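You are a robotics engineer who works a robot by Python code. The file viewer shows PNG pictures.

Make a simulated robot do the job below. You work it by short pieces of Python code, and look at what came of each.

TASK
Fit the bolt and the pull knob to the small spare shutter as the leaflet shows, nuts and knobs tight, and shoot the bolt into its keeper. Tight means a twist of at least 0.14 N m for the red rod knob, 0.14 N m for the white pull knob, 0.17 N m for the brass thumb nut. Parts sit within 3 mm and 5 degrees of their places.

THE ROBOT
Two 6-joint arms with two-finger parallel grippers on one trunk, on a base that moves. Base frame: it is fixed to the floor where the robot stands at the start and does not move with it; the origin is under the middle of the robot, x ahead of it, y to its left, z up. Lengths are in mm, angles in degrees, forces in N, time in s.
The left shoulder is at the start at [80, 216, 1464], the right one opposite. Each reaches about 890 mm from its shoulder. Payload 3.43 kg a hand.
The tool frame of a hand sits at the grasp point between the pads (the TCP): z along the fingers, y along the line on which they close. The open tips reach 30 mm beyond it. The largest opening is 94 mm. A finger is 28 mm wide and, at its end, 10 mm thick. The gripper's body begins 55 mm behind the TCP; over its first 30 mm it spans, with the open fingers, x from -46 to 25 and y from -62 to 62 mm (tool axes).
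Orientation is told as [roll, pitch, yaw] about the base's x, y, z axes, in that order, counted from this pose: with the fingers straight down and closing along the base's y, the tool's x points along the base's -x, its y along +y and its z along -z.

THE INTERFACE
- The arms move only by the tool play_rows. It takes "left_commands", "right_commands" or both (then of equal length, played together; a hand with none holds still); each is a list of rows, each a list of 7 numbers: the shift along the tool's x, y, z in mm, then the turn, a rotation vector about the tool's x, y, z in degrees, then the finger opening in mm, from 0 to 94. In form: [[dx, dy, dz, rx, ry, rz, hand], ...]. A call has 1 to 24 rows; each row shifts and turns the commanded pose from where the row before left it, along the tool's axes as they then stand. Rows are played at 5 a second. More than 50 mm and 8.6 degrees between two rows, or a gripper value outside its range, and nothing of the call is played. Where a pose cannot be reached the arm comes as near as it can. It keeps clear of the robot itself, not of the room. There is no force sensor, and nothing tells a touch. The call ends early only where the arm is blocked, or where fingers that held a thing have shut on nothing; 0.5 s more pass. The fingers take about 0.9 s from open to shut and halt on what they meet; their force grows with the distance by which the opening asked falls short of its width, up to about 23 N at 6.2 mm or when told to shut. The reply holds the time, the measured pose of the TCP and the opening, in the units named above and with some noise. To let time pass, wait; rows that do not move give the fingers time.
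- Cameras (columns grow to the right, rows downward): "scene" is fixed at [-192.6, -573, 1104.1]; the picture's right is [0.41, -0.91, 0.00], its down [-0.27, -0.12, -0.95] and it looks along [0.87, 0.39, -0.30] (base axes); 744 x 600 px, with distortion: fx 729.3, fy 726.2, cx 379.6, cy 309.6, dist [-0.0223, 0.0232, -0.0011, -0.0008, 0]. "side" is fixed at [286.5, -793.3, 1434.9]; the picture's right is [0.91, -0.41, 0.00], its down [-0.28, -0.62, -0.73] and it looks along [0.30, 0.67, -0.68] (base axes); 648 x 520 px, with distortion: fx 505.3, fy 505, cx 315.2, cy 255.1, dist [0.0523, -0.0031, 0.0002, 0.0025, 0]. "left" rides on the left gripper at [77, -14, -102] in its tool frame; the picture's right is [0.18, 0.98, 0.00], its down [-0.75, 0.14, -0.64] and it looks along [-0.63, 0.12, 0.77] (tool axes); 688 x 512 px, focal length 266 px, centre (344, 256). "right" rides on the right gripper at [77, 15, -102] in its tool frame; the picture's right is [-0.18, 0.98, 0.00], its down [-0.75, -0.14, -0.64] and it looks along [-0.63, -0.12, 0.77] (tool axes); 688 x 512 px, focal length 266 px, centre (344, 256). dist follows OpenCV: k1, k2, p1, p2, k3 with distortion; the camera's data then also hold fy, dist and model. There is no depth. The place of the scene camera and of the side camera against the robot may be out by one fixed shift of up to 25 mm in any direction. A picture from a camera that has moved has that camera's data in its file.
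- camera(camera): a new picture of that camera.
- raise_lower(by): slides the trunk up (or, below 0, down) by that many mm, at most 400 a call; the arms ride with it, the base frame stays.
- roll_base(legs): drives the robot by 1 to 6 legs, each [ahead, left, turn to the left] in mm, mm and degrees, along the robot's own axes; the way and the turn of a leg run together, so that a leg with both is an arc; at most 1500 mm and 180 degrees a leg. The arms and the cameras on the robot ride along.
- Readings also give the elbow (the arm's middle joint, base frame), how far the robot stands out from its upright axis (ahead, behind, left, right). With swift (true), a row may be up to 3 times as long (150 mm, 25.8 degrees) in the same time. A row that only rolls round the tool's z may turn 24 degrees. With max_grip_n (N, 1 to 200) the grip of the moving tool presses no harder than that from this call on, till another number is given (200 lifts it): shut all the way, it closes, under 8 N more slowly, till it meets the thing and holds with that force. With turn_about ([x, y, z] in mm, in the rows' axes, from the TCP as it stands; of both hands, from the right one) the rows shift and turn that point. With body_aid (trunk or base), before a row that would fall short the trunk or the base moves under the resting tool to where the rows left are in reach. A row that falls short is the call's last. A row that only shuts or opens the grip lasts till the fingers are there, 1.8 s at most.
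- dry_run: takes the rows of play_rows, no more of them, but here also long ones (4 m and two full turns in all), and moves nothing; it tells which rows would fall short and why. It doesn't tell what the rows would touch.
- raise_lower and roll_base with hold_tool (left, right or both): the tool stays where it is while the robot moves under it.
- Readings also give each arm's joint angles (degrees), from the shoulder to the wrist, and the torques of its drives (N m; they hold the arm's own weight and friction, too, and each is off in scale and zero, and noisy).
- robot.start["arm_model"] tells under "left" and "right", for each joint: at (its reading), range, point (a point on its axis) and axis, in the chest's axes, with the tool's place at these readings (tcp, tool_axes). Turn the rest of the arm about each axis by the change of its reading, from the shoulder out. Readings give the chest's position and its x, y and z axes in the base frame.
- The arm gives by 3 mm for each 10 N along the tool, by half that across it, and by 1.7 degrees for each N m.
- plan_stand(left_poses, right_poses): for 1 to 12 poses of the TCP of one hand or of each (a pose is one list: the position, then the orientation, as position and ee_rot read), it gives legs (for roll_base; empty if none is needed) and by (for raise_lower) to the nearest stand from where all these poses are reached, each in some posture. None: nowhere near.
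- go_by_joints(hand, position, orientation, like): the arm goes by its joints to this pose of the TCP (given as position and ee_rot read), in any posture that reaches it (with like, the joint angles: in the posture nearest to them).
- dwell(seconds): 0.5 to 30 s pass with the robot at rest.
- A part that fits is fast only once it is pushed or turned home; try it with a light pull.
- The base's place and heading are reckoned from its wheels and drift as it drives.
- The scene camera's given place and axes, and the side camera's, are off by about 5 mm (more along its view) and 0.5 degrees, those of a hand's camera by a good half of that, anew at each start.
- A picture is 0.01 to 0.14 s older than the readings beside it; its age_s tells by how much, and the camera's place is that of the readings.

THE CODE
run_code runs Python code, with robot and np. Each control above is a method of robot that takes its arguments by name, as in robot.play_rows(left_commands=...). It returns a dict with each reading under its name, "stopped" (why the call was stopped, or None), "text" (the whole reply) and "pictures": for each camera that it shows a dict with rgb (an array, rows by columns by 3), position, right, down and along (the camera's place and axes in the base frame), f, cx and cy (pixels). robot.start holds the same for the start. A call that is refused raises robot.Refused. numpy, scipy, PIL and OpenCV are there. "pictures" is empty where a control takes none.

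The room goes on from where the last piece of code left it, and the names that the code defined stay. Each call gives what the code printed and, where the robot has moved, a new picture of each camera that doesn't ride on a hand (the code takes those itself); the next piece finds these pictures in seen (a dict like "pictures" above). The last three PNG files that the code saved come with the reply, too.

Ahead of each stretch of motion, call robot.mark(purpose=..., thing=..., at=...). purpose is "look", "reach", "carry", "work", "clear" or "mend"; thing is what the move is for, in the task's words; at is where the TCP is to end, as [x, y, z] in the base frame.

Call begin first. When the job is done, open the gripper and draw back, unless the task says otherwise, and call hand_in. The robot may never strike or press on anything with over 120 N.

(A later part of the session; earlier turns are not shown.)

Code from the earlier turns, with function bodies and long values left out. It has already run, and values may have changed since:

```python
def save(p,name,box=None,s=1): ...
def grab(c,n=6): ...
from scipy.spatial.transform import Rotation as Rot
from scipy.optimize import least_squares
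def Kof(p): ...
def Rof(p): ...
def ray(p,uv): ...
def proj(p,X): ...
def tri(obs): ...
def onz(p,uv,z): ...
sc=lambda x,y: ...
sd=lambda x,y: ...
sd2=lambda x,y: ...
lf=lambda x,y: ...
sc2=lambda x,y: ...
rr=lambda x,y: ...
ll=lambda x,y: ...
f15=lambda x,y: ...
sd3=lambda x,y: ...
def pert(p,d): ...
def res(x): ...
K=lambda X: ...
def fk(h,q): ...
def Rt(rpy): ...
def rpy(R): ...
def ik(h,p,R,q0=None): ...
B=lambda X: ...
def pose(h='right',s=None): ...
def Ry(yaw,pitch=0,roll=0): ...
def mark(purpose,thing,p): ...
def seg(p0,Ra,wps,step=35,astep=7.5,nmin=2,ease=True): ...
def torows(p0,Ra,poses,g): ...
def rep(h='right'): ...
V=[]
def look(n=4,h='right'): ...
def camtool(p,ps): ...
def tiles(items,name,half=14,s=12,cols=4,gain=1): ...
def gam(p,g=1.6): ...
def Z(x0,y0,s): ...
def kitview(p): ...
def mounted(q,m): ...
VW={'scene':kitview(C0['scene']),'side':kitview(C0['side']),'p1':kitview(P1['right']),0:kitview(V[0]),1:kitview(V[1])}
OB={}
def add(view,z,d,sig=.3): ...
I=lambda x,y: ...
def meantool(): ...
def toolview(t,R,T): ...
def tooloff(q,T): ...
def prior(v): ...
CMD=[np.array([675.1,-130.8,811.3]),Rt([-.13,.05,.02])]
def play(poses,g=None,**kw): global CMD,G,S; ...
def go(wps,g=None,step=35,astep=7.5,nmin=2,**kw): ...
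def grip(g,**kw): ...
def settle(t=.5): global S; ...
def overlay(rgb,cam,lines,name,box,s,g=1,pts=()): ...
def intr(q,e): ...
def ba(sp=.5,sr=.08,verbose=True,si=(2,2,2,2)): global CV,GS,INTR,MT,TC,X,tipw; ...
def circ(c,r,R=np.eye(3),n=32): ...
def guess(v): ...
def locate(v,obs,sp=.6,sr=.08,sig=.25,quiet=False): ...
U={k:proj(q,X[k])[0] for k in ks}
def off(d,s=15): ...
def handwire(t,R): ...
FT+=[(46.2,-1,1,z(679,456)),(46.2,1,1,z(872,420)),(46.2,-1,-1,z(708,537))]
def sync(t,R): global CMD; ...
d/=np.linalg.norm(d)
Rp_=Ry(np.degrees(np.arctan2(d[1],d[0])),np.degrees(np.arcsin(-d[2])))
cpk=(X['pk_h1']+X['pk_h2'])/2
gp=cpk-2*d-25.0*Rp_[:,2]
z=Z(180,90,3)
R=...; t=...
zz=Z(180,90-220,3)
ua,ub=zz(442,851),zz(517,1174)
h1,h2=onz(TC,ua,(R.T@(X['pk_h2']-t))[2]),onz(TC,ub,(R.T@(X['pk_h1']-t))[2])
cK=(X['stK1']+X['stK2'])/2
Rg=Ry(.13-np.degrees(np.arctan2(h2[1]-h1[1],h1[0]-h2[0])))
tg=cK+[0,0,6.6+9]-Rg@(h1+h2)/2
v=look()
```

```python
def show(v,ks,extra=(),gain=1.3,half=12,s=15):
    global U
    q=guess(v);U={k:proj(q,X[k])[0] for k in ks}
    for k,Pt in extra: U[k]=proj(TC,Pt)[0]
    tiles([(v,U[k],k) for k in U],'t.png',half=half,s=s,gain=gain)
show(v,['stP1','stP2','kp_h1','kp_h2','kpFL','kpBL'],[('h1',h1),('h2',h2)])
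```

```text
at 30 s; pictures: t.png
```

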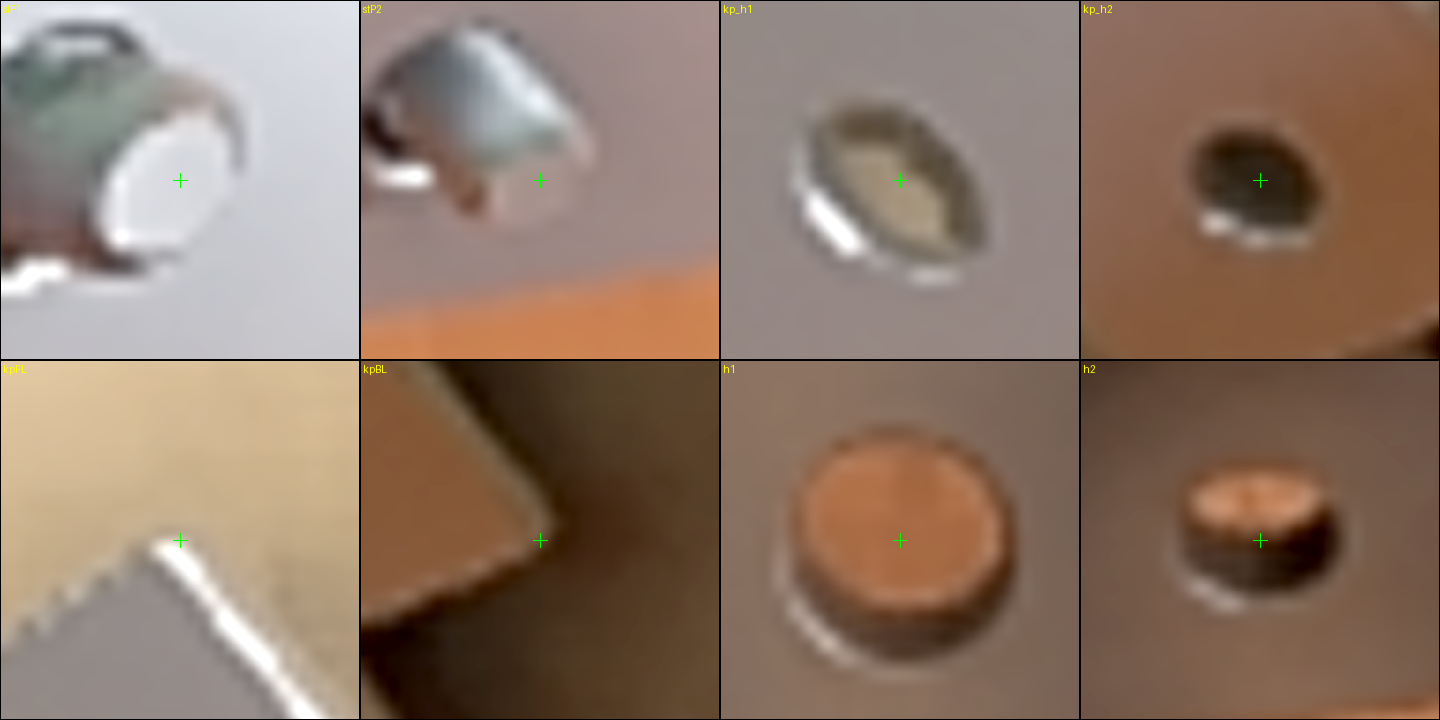

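```python
t,R=locate(v,off(dict(stP1=(-14,2),stP2=(-6,5),kp_h1=(-9,8),kp_h2=(-7,3))))
h1=onz(TC,U['h1']+[0,.4],25.8);h2=onz(TC,U['h2']+[0,-.4],26.3);print(h1,h2,np.linalg.norm(h1-h2))
print(t+R@h1-X['stK1'],t+R@h2-X['stK2'])
def blend(t,R,a=.7):
    global CMD
    CMD=[CMD[0]+a*(t-CMD[0]),Rot.from_rotvec(a*Rot.from_matrix(R@CMD[1].T).as_rotvec()).as_matrix()@CMD[1]]
blend(t,R)
Rg=Ry(.13-np.degrees(np.arctan2(h2[1]-h1[1],h1[0]-h2[0])))
tg=cK+[0,0,6.6+1.7]-Rg@(h1+h2)/2;print(tg)
go([(tg,Rg)],step=5)
v=look();show(v,['stP1','stP2','kp_h1','kp_h2','stK1','stK2'],[('h1',h1),('h2',h2)])
```

```text
tool [696.35  41.63 792.33] [ 0.08  0.01 -0.41] minus cmd [0.36 1.56 1.96] d [ 0.    0.42 -0.12  0.01  0.02 -0.04] res [ 0.12  0.1  -0.13 -0.13  0.01 -0.12  0.02  0.13]
[34.7   0.03 25.8 ] [-37.11   0.31  26.3 ] 71.81458185548499
[ 0.59  1.75 17.42] [ 0.53  1.35 17.06]
[695.78  40.11 783.39]
t 31.2 cmd [695.78  40.11 783.39] yaw -0.1 err [-0.99 -0.8  -0.09] rot [-0.  -0.  -0.3] gap 31.1 q7 10.7 tq [0.46, 14.95, 0.25, 10.11, -0.03, 0.05, -0.03] cz 1284.0
at 31 s; pictures: scene, side, t.png
```

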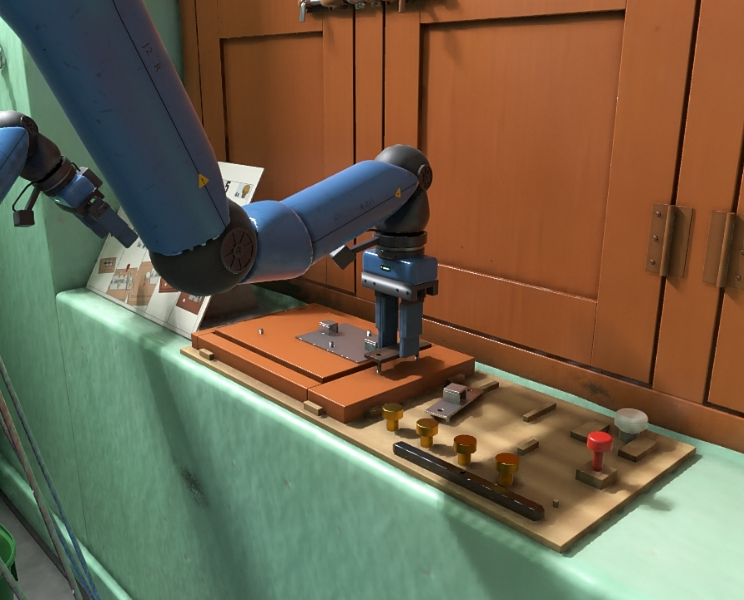

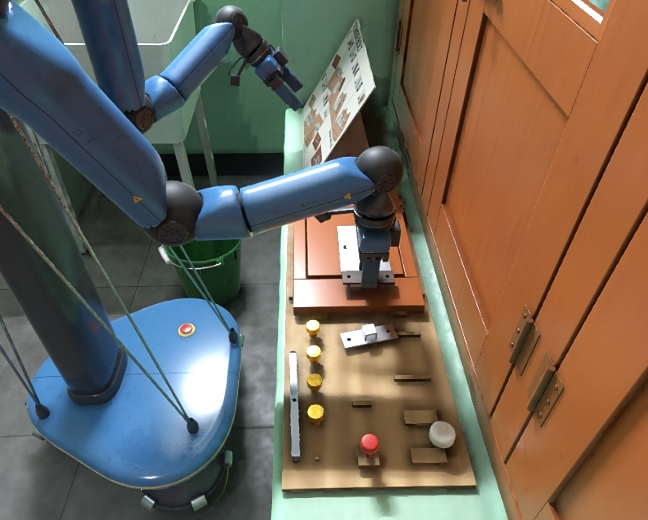

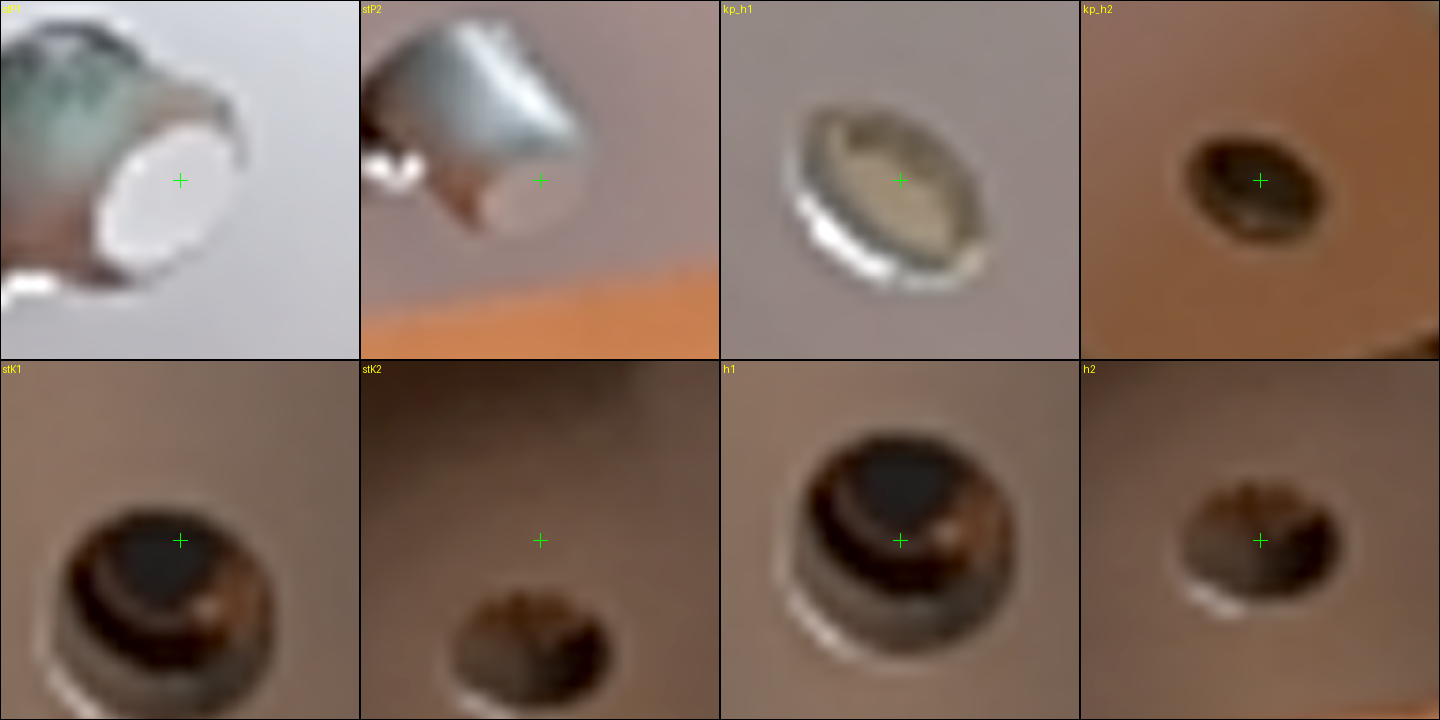

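```python
t,R=locate(v,off(dict(stP1=(-14,14),stP2=(-10,12),kp_h1=(-13,14),kp_h2=(-6,10),stK1=(-14,10))))
print(t+R@h1-X['stK1'],t+R@h2-X['stK2'])
e=cK-(t+R@(h1+h2)/2)
go([(CMD[0]+[e[0],e[1],-1.5],CMD[1],1),(CMD[0]+[e[0],e[1],769.2-t[2]],CMD[1])],step=4.5)
v=look();save(gam(v,1.2),'r.png',(200,60,560,300),4)
```

```text
tool [695.28  40.2  782.96] [ 0.03  0.09 -0.37] minus cmd [-0.5   0.1  -0.43] d [-0.19  0.47 -0.31  0.02  0.02 -0.01] res [ 0.   -0.04  0.02 -0.1   0.1  -0.14 -0.19  0.    0.06  0.22]
[-0.51  0.28  8.09] [-0.57 -0.07  7.64]
t 32.6 cmd [696.32  40.   769.63] yaw -0.1 err [-1.71  0.75  0.57] rot [ 0.1 -0.  -0.3] gap 31.1 q7 10.7 tq [-0.09, 15.01, 0.34, 10.09, 0.0, 0.08, 0.06] cz 1284.0
at 33 s; pictures: scene, side, r.png
```

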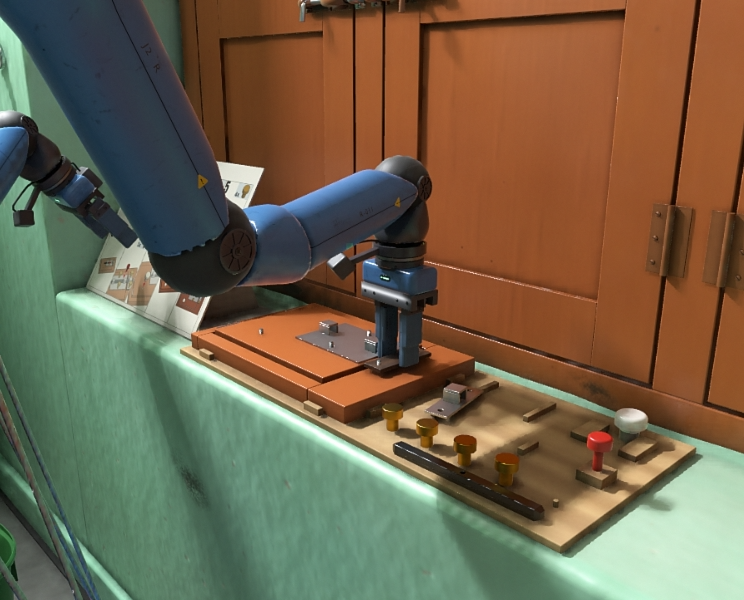

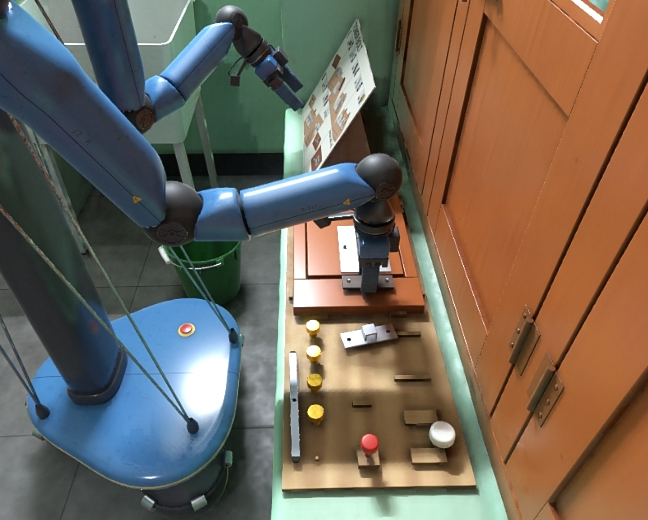

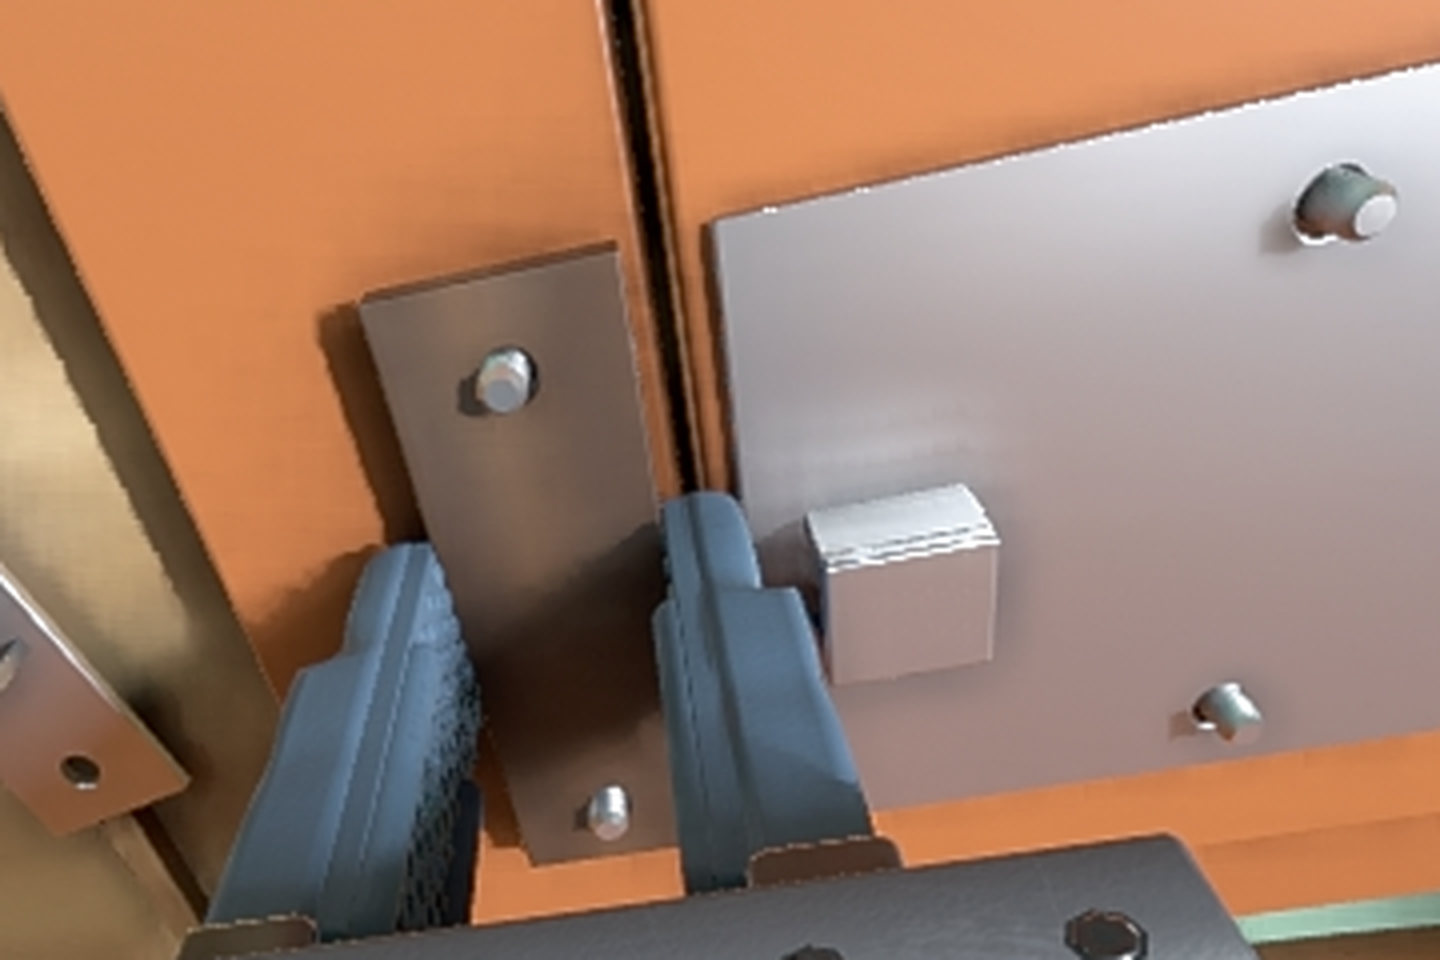

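```python
z=Z(200,60,4);vid=v['id'];VW[vid]=prior(v)
add(vid,z,dict(stK1=(502,394),stK2=(609,826),stP1=(1375,215),stP2=(1246,729),kp_h2=(80,772),kpBL=(188,783)),.3)
mark('clear','packer',(696,40,795));grip(35)
ck=(X['kp_h1']+X['kp_h2'])/2;d=X['kp_h2']-X['kp_h1'];Rkp=Ry(np.degrees(np.arctan2(d[1],d[0])));gk=np.r_[ck[:2],751.5]
mark('reach','keeper',gk)
go([((696,39,793),Ry(0),1.2),((692,-40,795),Ry(9)),(gk+[0,0,22],Rkp,1.5),(gk+[0,0,19],Rkp,1)],g=35)
v=look();save(gam(v,1.2),'r.png',(0,0,688,340),2.3);show(v,['stK1','stK2','kp_h1','kp_h2'])
```

```text
t 33.6 cmd [696.32  40.   769.63] yaw -0.1 err [-0.97  0.3   0.57] rot [-0.1  0.1  0.4] gap 35.1 q7 10.2 tq [0.36, 15.89, 0.26, 9.63, 0.02, -0.02, 0.02] cz 1284.0
t 35.3 cmd [689.41 -68.24 770.5 ] yaw 12.7 err [-0.93  0.53 -1.4 ] rot [ 0.04 -0.2   0.06] gap 35.1 q7 -15.6 tq [-0.13, 15.25, 0.28, 9.43, -0.12, 0.08, 0.06] cz 1284.0
at 35 s; pictures: scene, side, r.png, t.png
```

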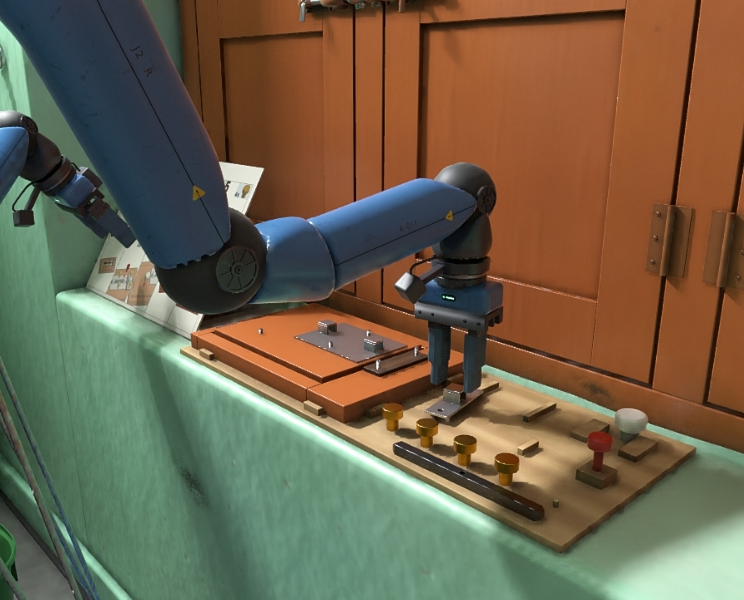

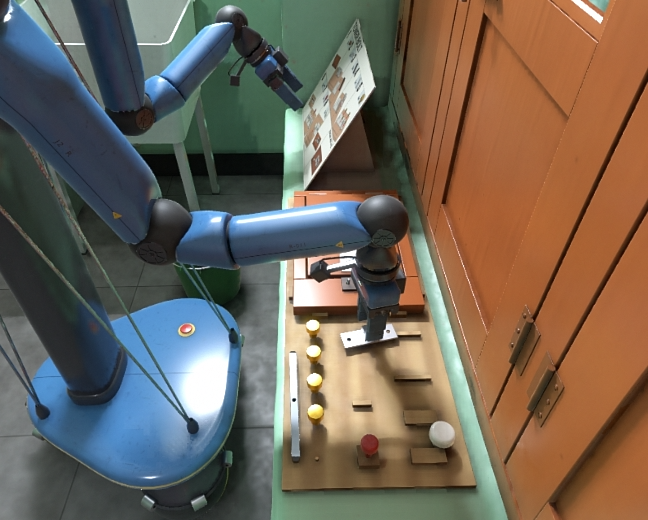

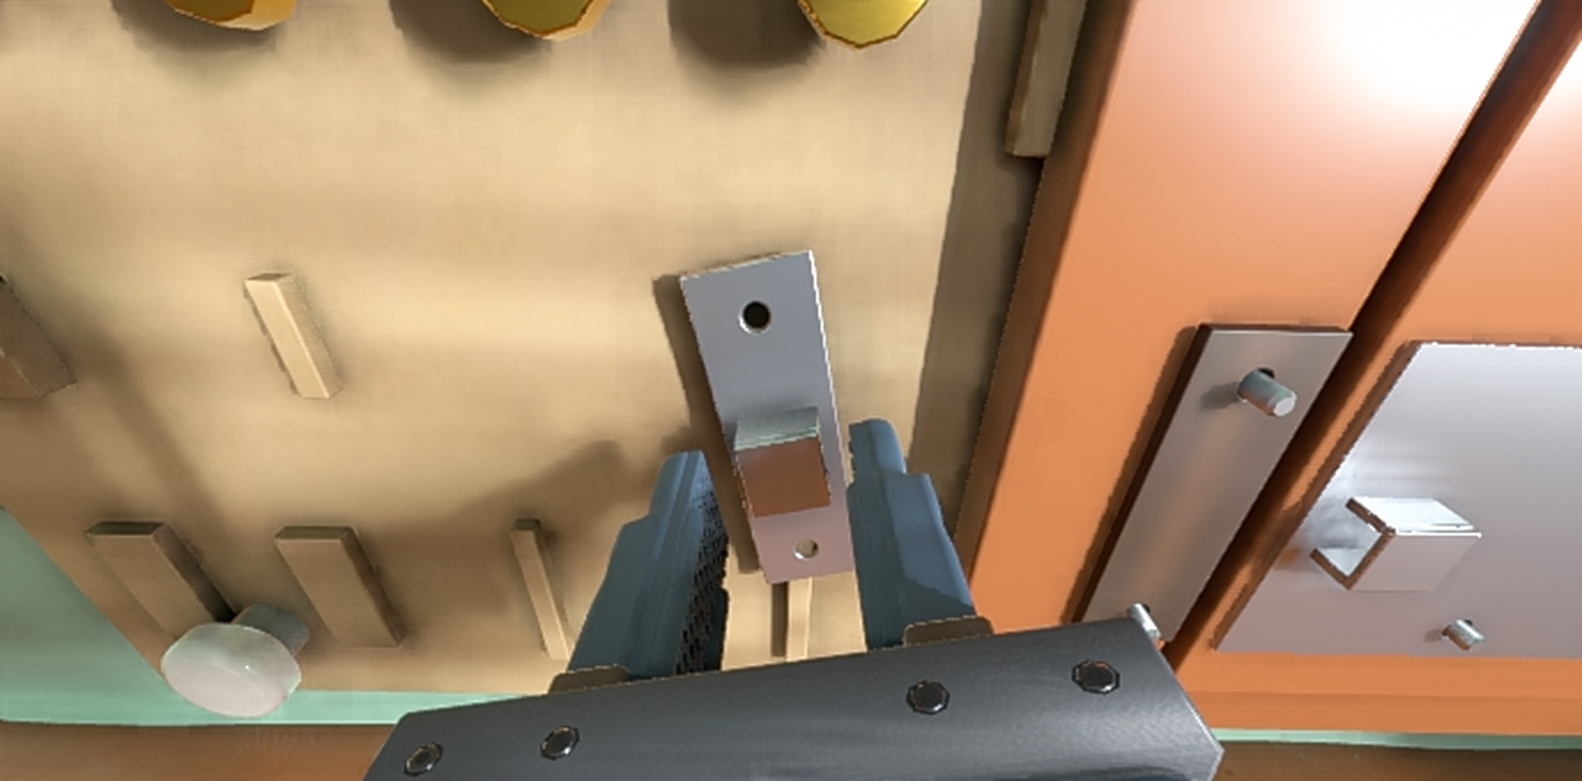

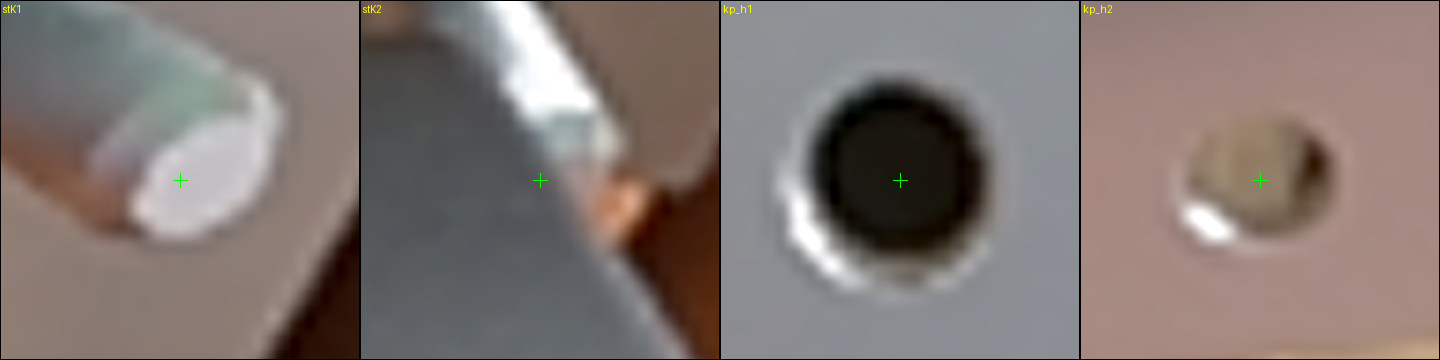

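```python
vid=v['id'];VW[vid]=prior(v);z=Z(0,0,2.3)
for k,u in off(dict(stK1=(22,-3),kp_h1=(-4,0),kp_h2=(-2,0))): OB[k][vid]=(u,.25)
add(vid,z,dict(stP2=(1474,642),kpFR=(681,279),kpFL=(811,253),kpBR=(767,585),kpBL=(855,571)),.4)
ba(si=(1,1,1,1),verbose=False);print({k:X[k] for k in('stK1','stK2','stP1','stP2','kp_h1','kp_h2')})
t,R=tooloff(CV[vid],TC);print(t-CMD[0]);blend(t,R)
ck=(X['kp_h1']+X['kp_h2'])/2;gk=np.r_[ck[:2],751.7]
go([(gk,Rkp)],step=8);grip(0)
v=look();save(gam(v,1.2),'r.png',(0,0,688,340),2.3);show(v,['stK1','stP2','kp_h1','kp_h2'])
```

```text
cost 200.3825055825621 405 mount [ 1.93  3.05 -4.97  0.43 -0.29  0.24] tip [12.85  1.27  0.99] intr [-0.38  0.07 -0.37 -0.2 ] cam in tool [  77.26   16.8  -108.34]
scene [ 4.13  5.41  4.77  0.12 -0.05  0.12] 0.33
side [ 2.87  6.77  5.53  0.   -0.01  0.21] 0.25
p1 [ 0.13 -0.2   0.   -0.04 -0.03 -0.02] 0.28
0 [-0.31 -1.03  0.37  0.02  0.03  0.01] 0.4 [ 675.29 -131.05  991.76] [-0.06  0.14  0.01]
1 [ 0.33  0.63 -0.38  0.1   0.06  0.03] 0.32 [ 675.59 -131.11  812.  ] [-0.06  0.09  0.03]
2 [-0.21  0.93  0.13 -0.08  0.09 -0.02] 0.38 [ 691.49 -228.14  768.12] [-0.01  0.15  0.58]
3 [-0.3  -0.36  0.14 -0.07 -0.   -0.04] 0.33 [ 691.78 -226.51  750.05] [-0.02 -0.05  0.55]
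6 [-0.04  0.37  0.11 -0.01 -0.01 -0.03] 0.42 [711.38  84.57 803.86] [ 0.24  0.04 -0.01]
7 [-0.04  0.1  -0.23  0.04  0.02 -0.  ] 0.28 [699.15  88.37 783.45] [0.27 0.   0.01]
9 [ 0.23 -0.37  0.24 -0.01 -0.01  0.08] 0.3 [ 778.92 -121.61  760.04] [-0.13  6.1  77.16]
14 [ 0.02  0.18 -0.18 -0.   -0.02 -0.  ] 0.35 [695.28  40.81 770.2 ] [ 0.05 -0.01 -0.4 ]
15 [ 0.15 -0.27 -0.25  0.08 -0.04 -0.01] 0.83 [688.93 -68.01 769.54] [ 0.05 -0.28 12.8 ]
tips [-0.22 -0.17 -0.59  0.36  0.05  1.08  0.33 -0.02  0.51  0.01 -0.54 -2.05  0.09  0.31 -0.25 -0.01 -0.14 -0.25  0.31 -0.11  0.45 -0.32 -0.04  0.34
  0.17  0.82]
{'stK1': array([660.92,  40.51, 749.36]), 'stK2': array([732.81,  40.61, 749.11]), 'stP1': array([660.66, 138.56, 749.25]), 'stP2': array([732.59, 138.81, 748.91]), 'kp_h1': array([654.25, -75.91, 719.57]), 'kp_h2': array([724.54, -60.1 , 719.7 ])}
[-0.49  0.22 -0.96]
t 36.4 cmd [689.4  -68.01 751.7 ] yaw 12.7 err [-0.73 -0.92  1.1 ] rot [ 0.04 -0.2  -0.04] gap 35.1 q7 -15.6 tq [-0.15, 14.96, 0.33, 9.4, -0.03, 0.06, 0.05] cz 1284.0
t 37.2 cmd [689.4  -68.01 751.7 ] yaw 12.7 err [ 0.43 -0.33  0.5 ] rot [ 0.35  0.28 -0.04] gap 21.6 q7 -15.7 tq [0.18, 14.8, 0.39, 10.0, -0.04, -0.01, 0.01] cz 1284.0
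at 37 s; pictures: scene, side, r.png, t.png
```

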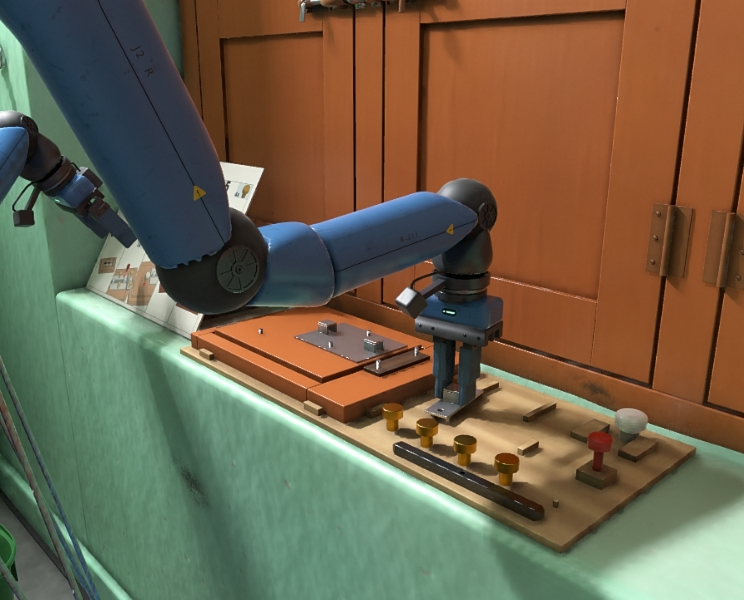

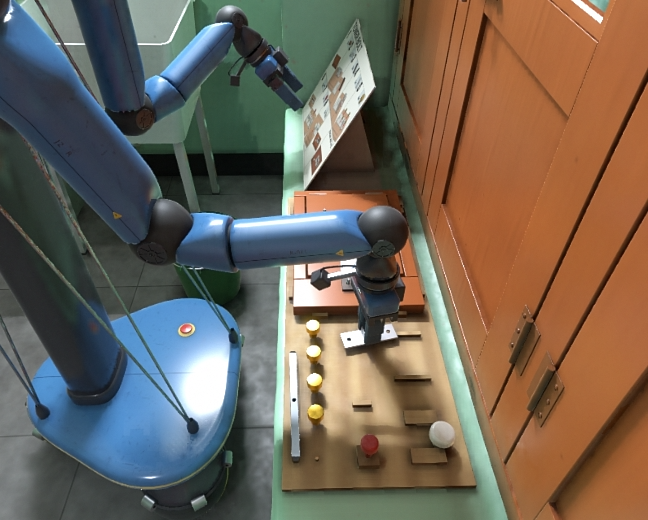

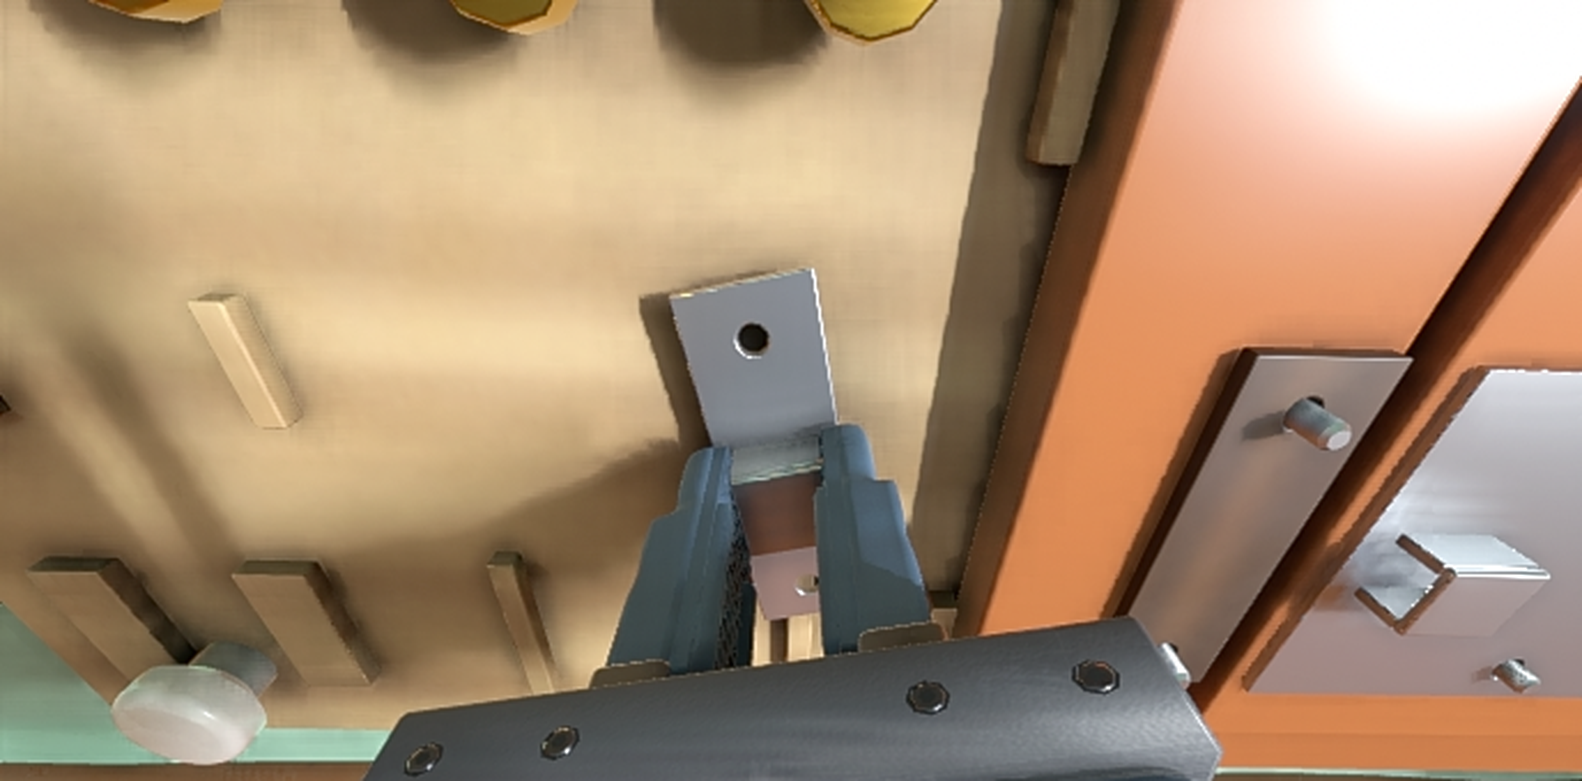

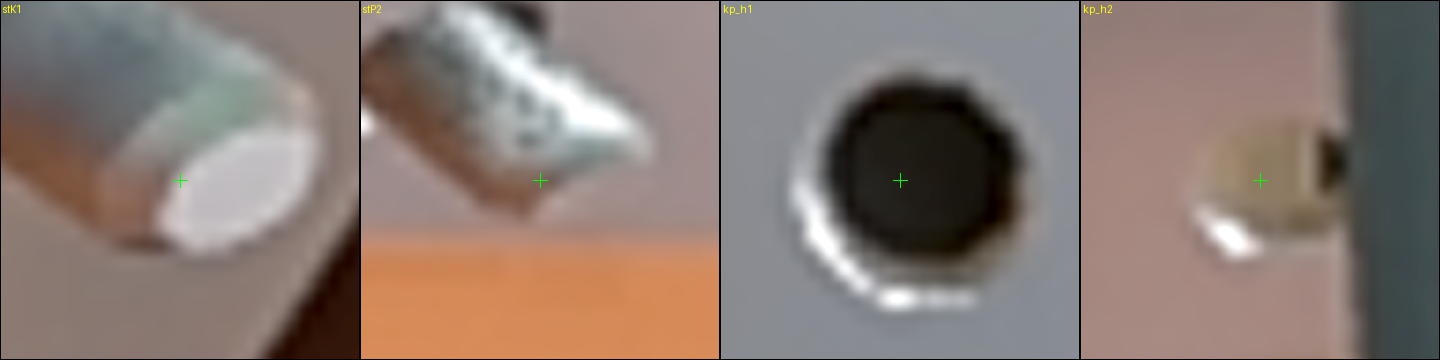

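```python
print({k:(proj(CV[15],X[k])[0]-OB[k][15][0]) for k in OB if 15 in OB[k]})
del OB['stP2'][15]
ba(si=(1,1,1,1),verbose=False);print({k:X[k] for k in('stK1','stK2','stP1','stP2','kp_h1','kp_h2')})
o=dict(off(dict(kp_h1=(20,2),kp_h2=(20,3))))
def holes(ua,ub):
    dz=least_squares(lambda d:np.linalg.norm(onz(TC,ua,d[0])-onz(TC,ub,d[0]))-72,[30.]).x[0];return onz(TC,ua,dz),onz(TC,ub,dz)
h1,h2=holes(o['kp_h1'],o['kp_h2']);print(h1,h2)
cK=(X['stK1']+X['stK2'])/2;Rg=Ry(.13-np.degrees(np.arctan2(h2[1]-h1[1],h1[0]-h2[0])))
tg=cK+[0,0,2.5+4]-Rg@(h1+h2)/2;print(tg,rpy(Rg))
mark('carry','keeper',tg-[0,0,14.5])
go([(CMD[0]+[0,0,28],CMD[1],1.5),((693,-20,803),Ry(6)),(tg+[0,-1,6],Rg),(tg,Rg,2)],step=30)
v=look();show(v,['stP1','stP2','stK1','stK2'],[('h1',h1),('h2',h2)]);save(gam(v,1.2),'r.png',(200,60,560,300),4)
```

```text
{'kp_h1': array([-0.05, -0.12]), 'kp_h2': array([-0.09,  0.06]), 'stK1': array([-0.83, -0.01]), 'stP2': array([0.39, 2.26]), 'kpFR': array([-0.1 ,  0.28]), 'kpFL': array([ 0.26, -0.73]), 'kpBL': array([ 1.92, -0.35]), 'kpBR': array([0.69, 0.24])}
cost 189.94184824503336 403 mount [ 1.91  3.18 -4.92  0.51 -0.31  0.22] tip [12.86  1.3   1.  ] intr [-0.37  0.14 -0.37 -0.39] cam in tool [  77.21   16.83 -108.43]
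scene [ 4.24  5.23  4.82  0.12 -0.04  0.13] 0.33
side [ 2.95  6.6   5.37  0.02 -0.01  0.21] 0.25
p1 [ 0.18 -0.17  0.04 -0.04 -0.04 -0.02] 0.28
0 [-0.29 -1.12  0.4   0.04  0.02  0.01] 0.4 [ 675.37 -131.14  991.78] [-0.05  0.12  0.01]
1 [ 0.32  0.55 -0.4   0.12  0.05  0.04] 0.31 [ 675.62 -131.2   811.96] [-0.04  0.08  0.04]
2 [-0.24  0.88  0.16 -0.08  0.09 -0.01] 0.38 [ 691.5  -228.21  768.14] [-0.    0.15  0.59]
3 [-0.35 -0.42  0.18 -0.06 -0.   -0.02] 0.33 [ 691.77 -226.59  750.06] [-0.02 -0.05  0.56]
6 [-0.04  0.36  0.09 -0.   -0.01 -0.04] 0.42 [711.41  84.49 803.81] [ 0.25  0.04 -0.03]
7 [-0.06  0.07 -0.21  0.05  0.02 -0.02] 0.28 [699.16  88.29 783.46] [ 0.28 -0.   -0.01]
9 [ 0.19 -0.43  0.27 -0.01  0.    0.09] 0.29 [ 778.91 -121.66  760.03] [-0.13  6.11 77.17]
14 [-0.05  0.12 -0.12  0.01 -0.03 -0.01] 0.35 [695.26  40.72 770.25] [ 0.06 -0.01 -0.4 ]
15 [ 0.31 -0.04 -0.54 -0.02 -0.01 -0.02] 0.63 [689.08 -68.01 769.19] [-0.04 -0.23 12.8 ]
tips [-0.22 -0.18 -0.59  0.37  0.04  1.08  0.34 -0.04  0.51  0.03 -0.55 -2.06  0.09  0.3  -0.25 -0.   -0.14 -0.25  0.31 -0.1   0.45 -0.33 -0.04  0.35
  0.16  0.82]
{'stK1': array([660.92,  40.39, 749.27]), 'stK2': array([732.81,  40.51, 749.09]), 'stP1': array([660.66, 138.51, 749.25]), 'stP2': array([732.57, 138.71, 749.08]), 'kp_h1': array([654.24, -76.  , 719.55]), 'kp_h2': array([724.51, -60.19, 719.65])}
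[35.75 -0.02 32.37] [-36.25   0.06  32.37]
[696.61  40.43 788.05] [0.   0.   0.07]
t 39.3 cmd [696.61  40.43 788.05] yaw 0.1 err [0.25 0.4  0.15] rot [ 0.1  -0.1  -0.06] gap 21.6 q7 10.3 tq [0.52, 15.67, 0.33, 10.08, -0.04, 0.03, -0.02] cz 1284.0
at 39 s; pictures: scene, side, t.png, r.png
```

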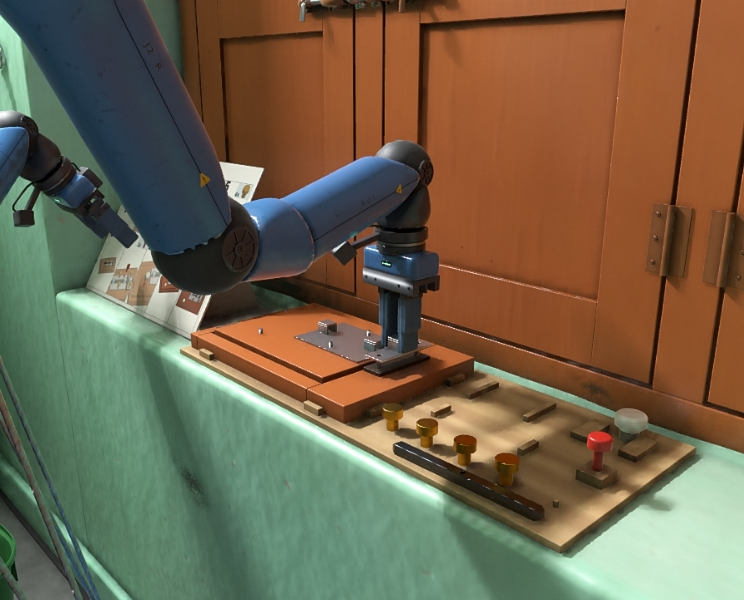

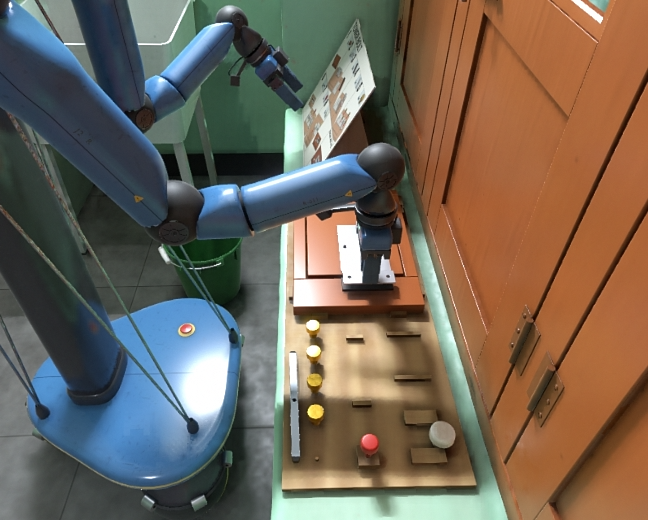

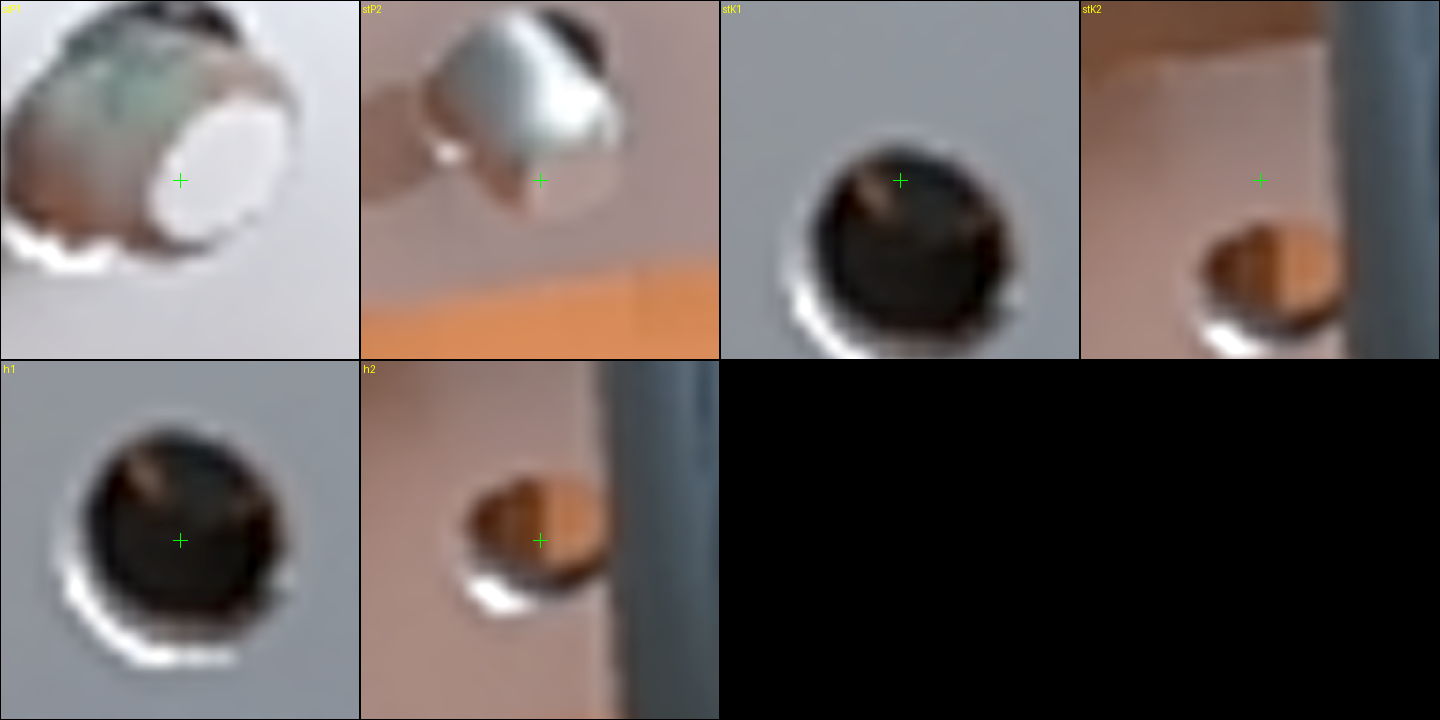

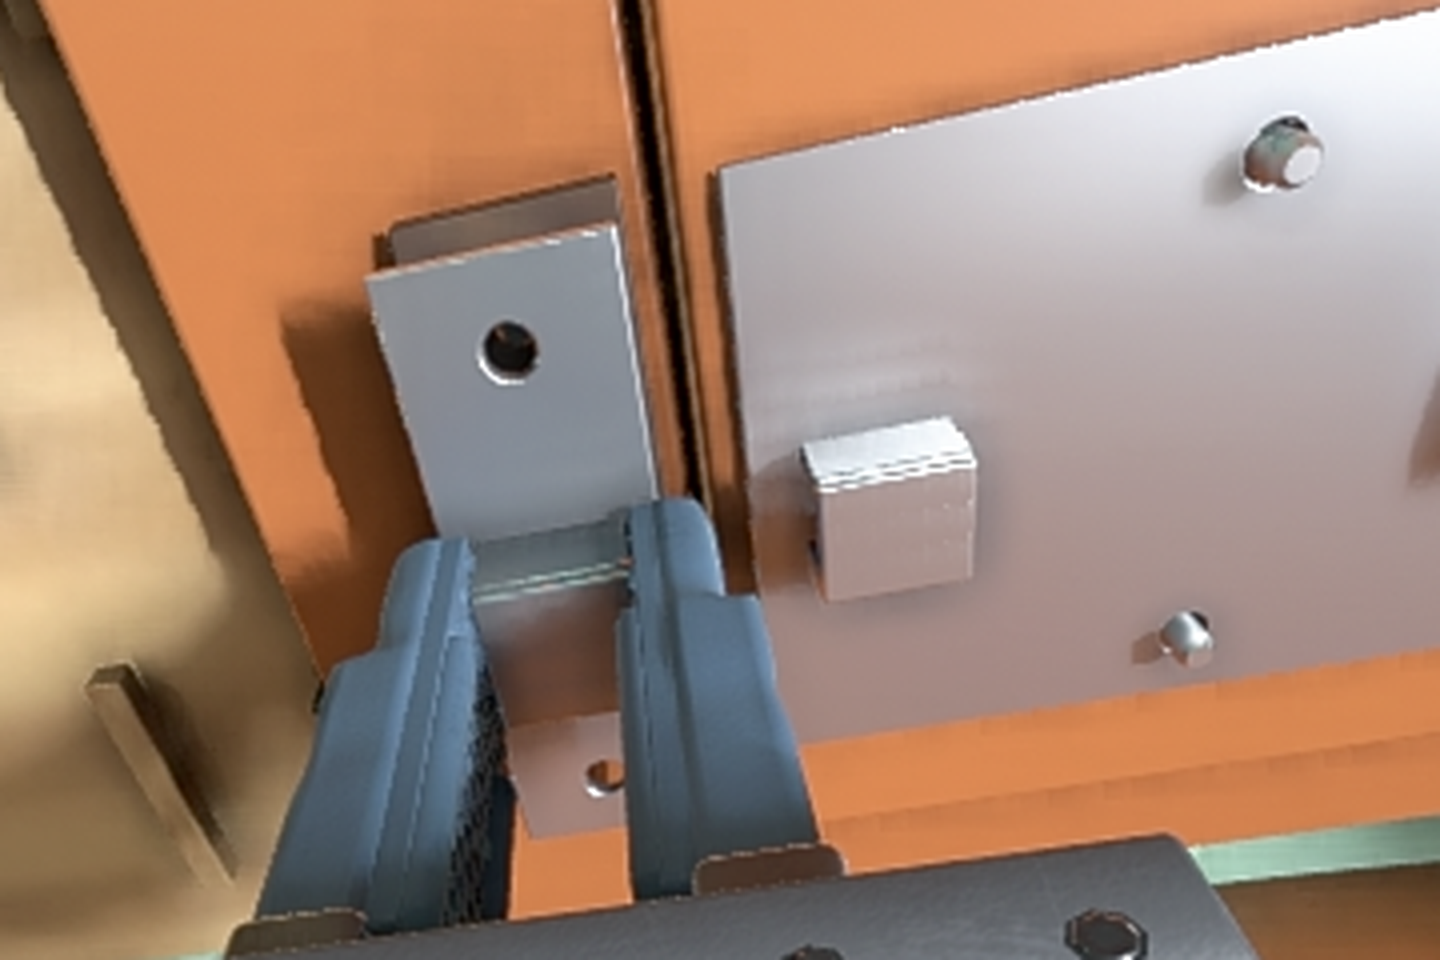

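```python
t,R=locate(v,off(dict(stP1=(42,-10),stP2=(29,3),stK1=(35,-5))))
print(t+R@h1-X['stK1'],t+R@h2-X['stK2'])
e=cK-(t+R@(h1+h2)/2)
go([(CMD[0]+[e[0],e[1],-3.5],CMD[1],1),(CMD[0]+[e[0],e[1],773.3-t[2]],CMD[1])],step=4.5)
v=look();save(gam(v,1.2),'r.png',(200,20,688,300),3.2)
```

```text
tool [697.3   39.66 788.25] [ 0.07 -0.08 -0.02] minus cmd [ 0.69 -0.77  0.19] d [ 0.04 -1.07 -0.15 -0.04  0.02  0.  ] res [ 0.02  0.23  0.12 -0.29 -0.2  -0.02]
[ 0.68 -0.7   6.55] [ 0.79 -0.76  6.84]
t 40.7 cmd [695.88  41.16 773.11] yaw 0.1 err [ 0.41 -0.25  0.79] rot [ 0.   -0.1   0.04] gap 21.6 q7 10.3 tq [0.31, 15.9, 0.34, 9.89, -0.1, 0.05, 0.03] cz 1284.0
at 41 s; pictures: scene, side, r.png
```

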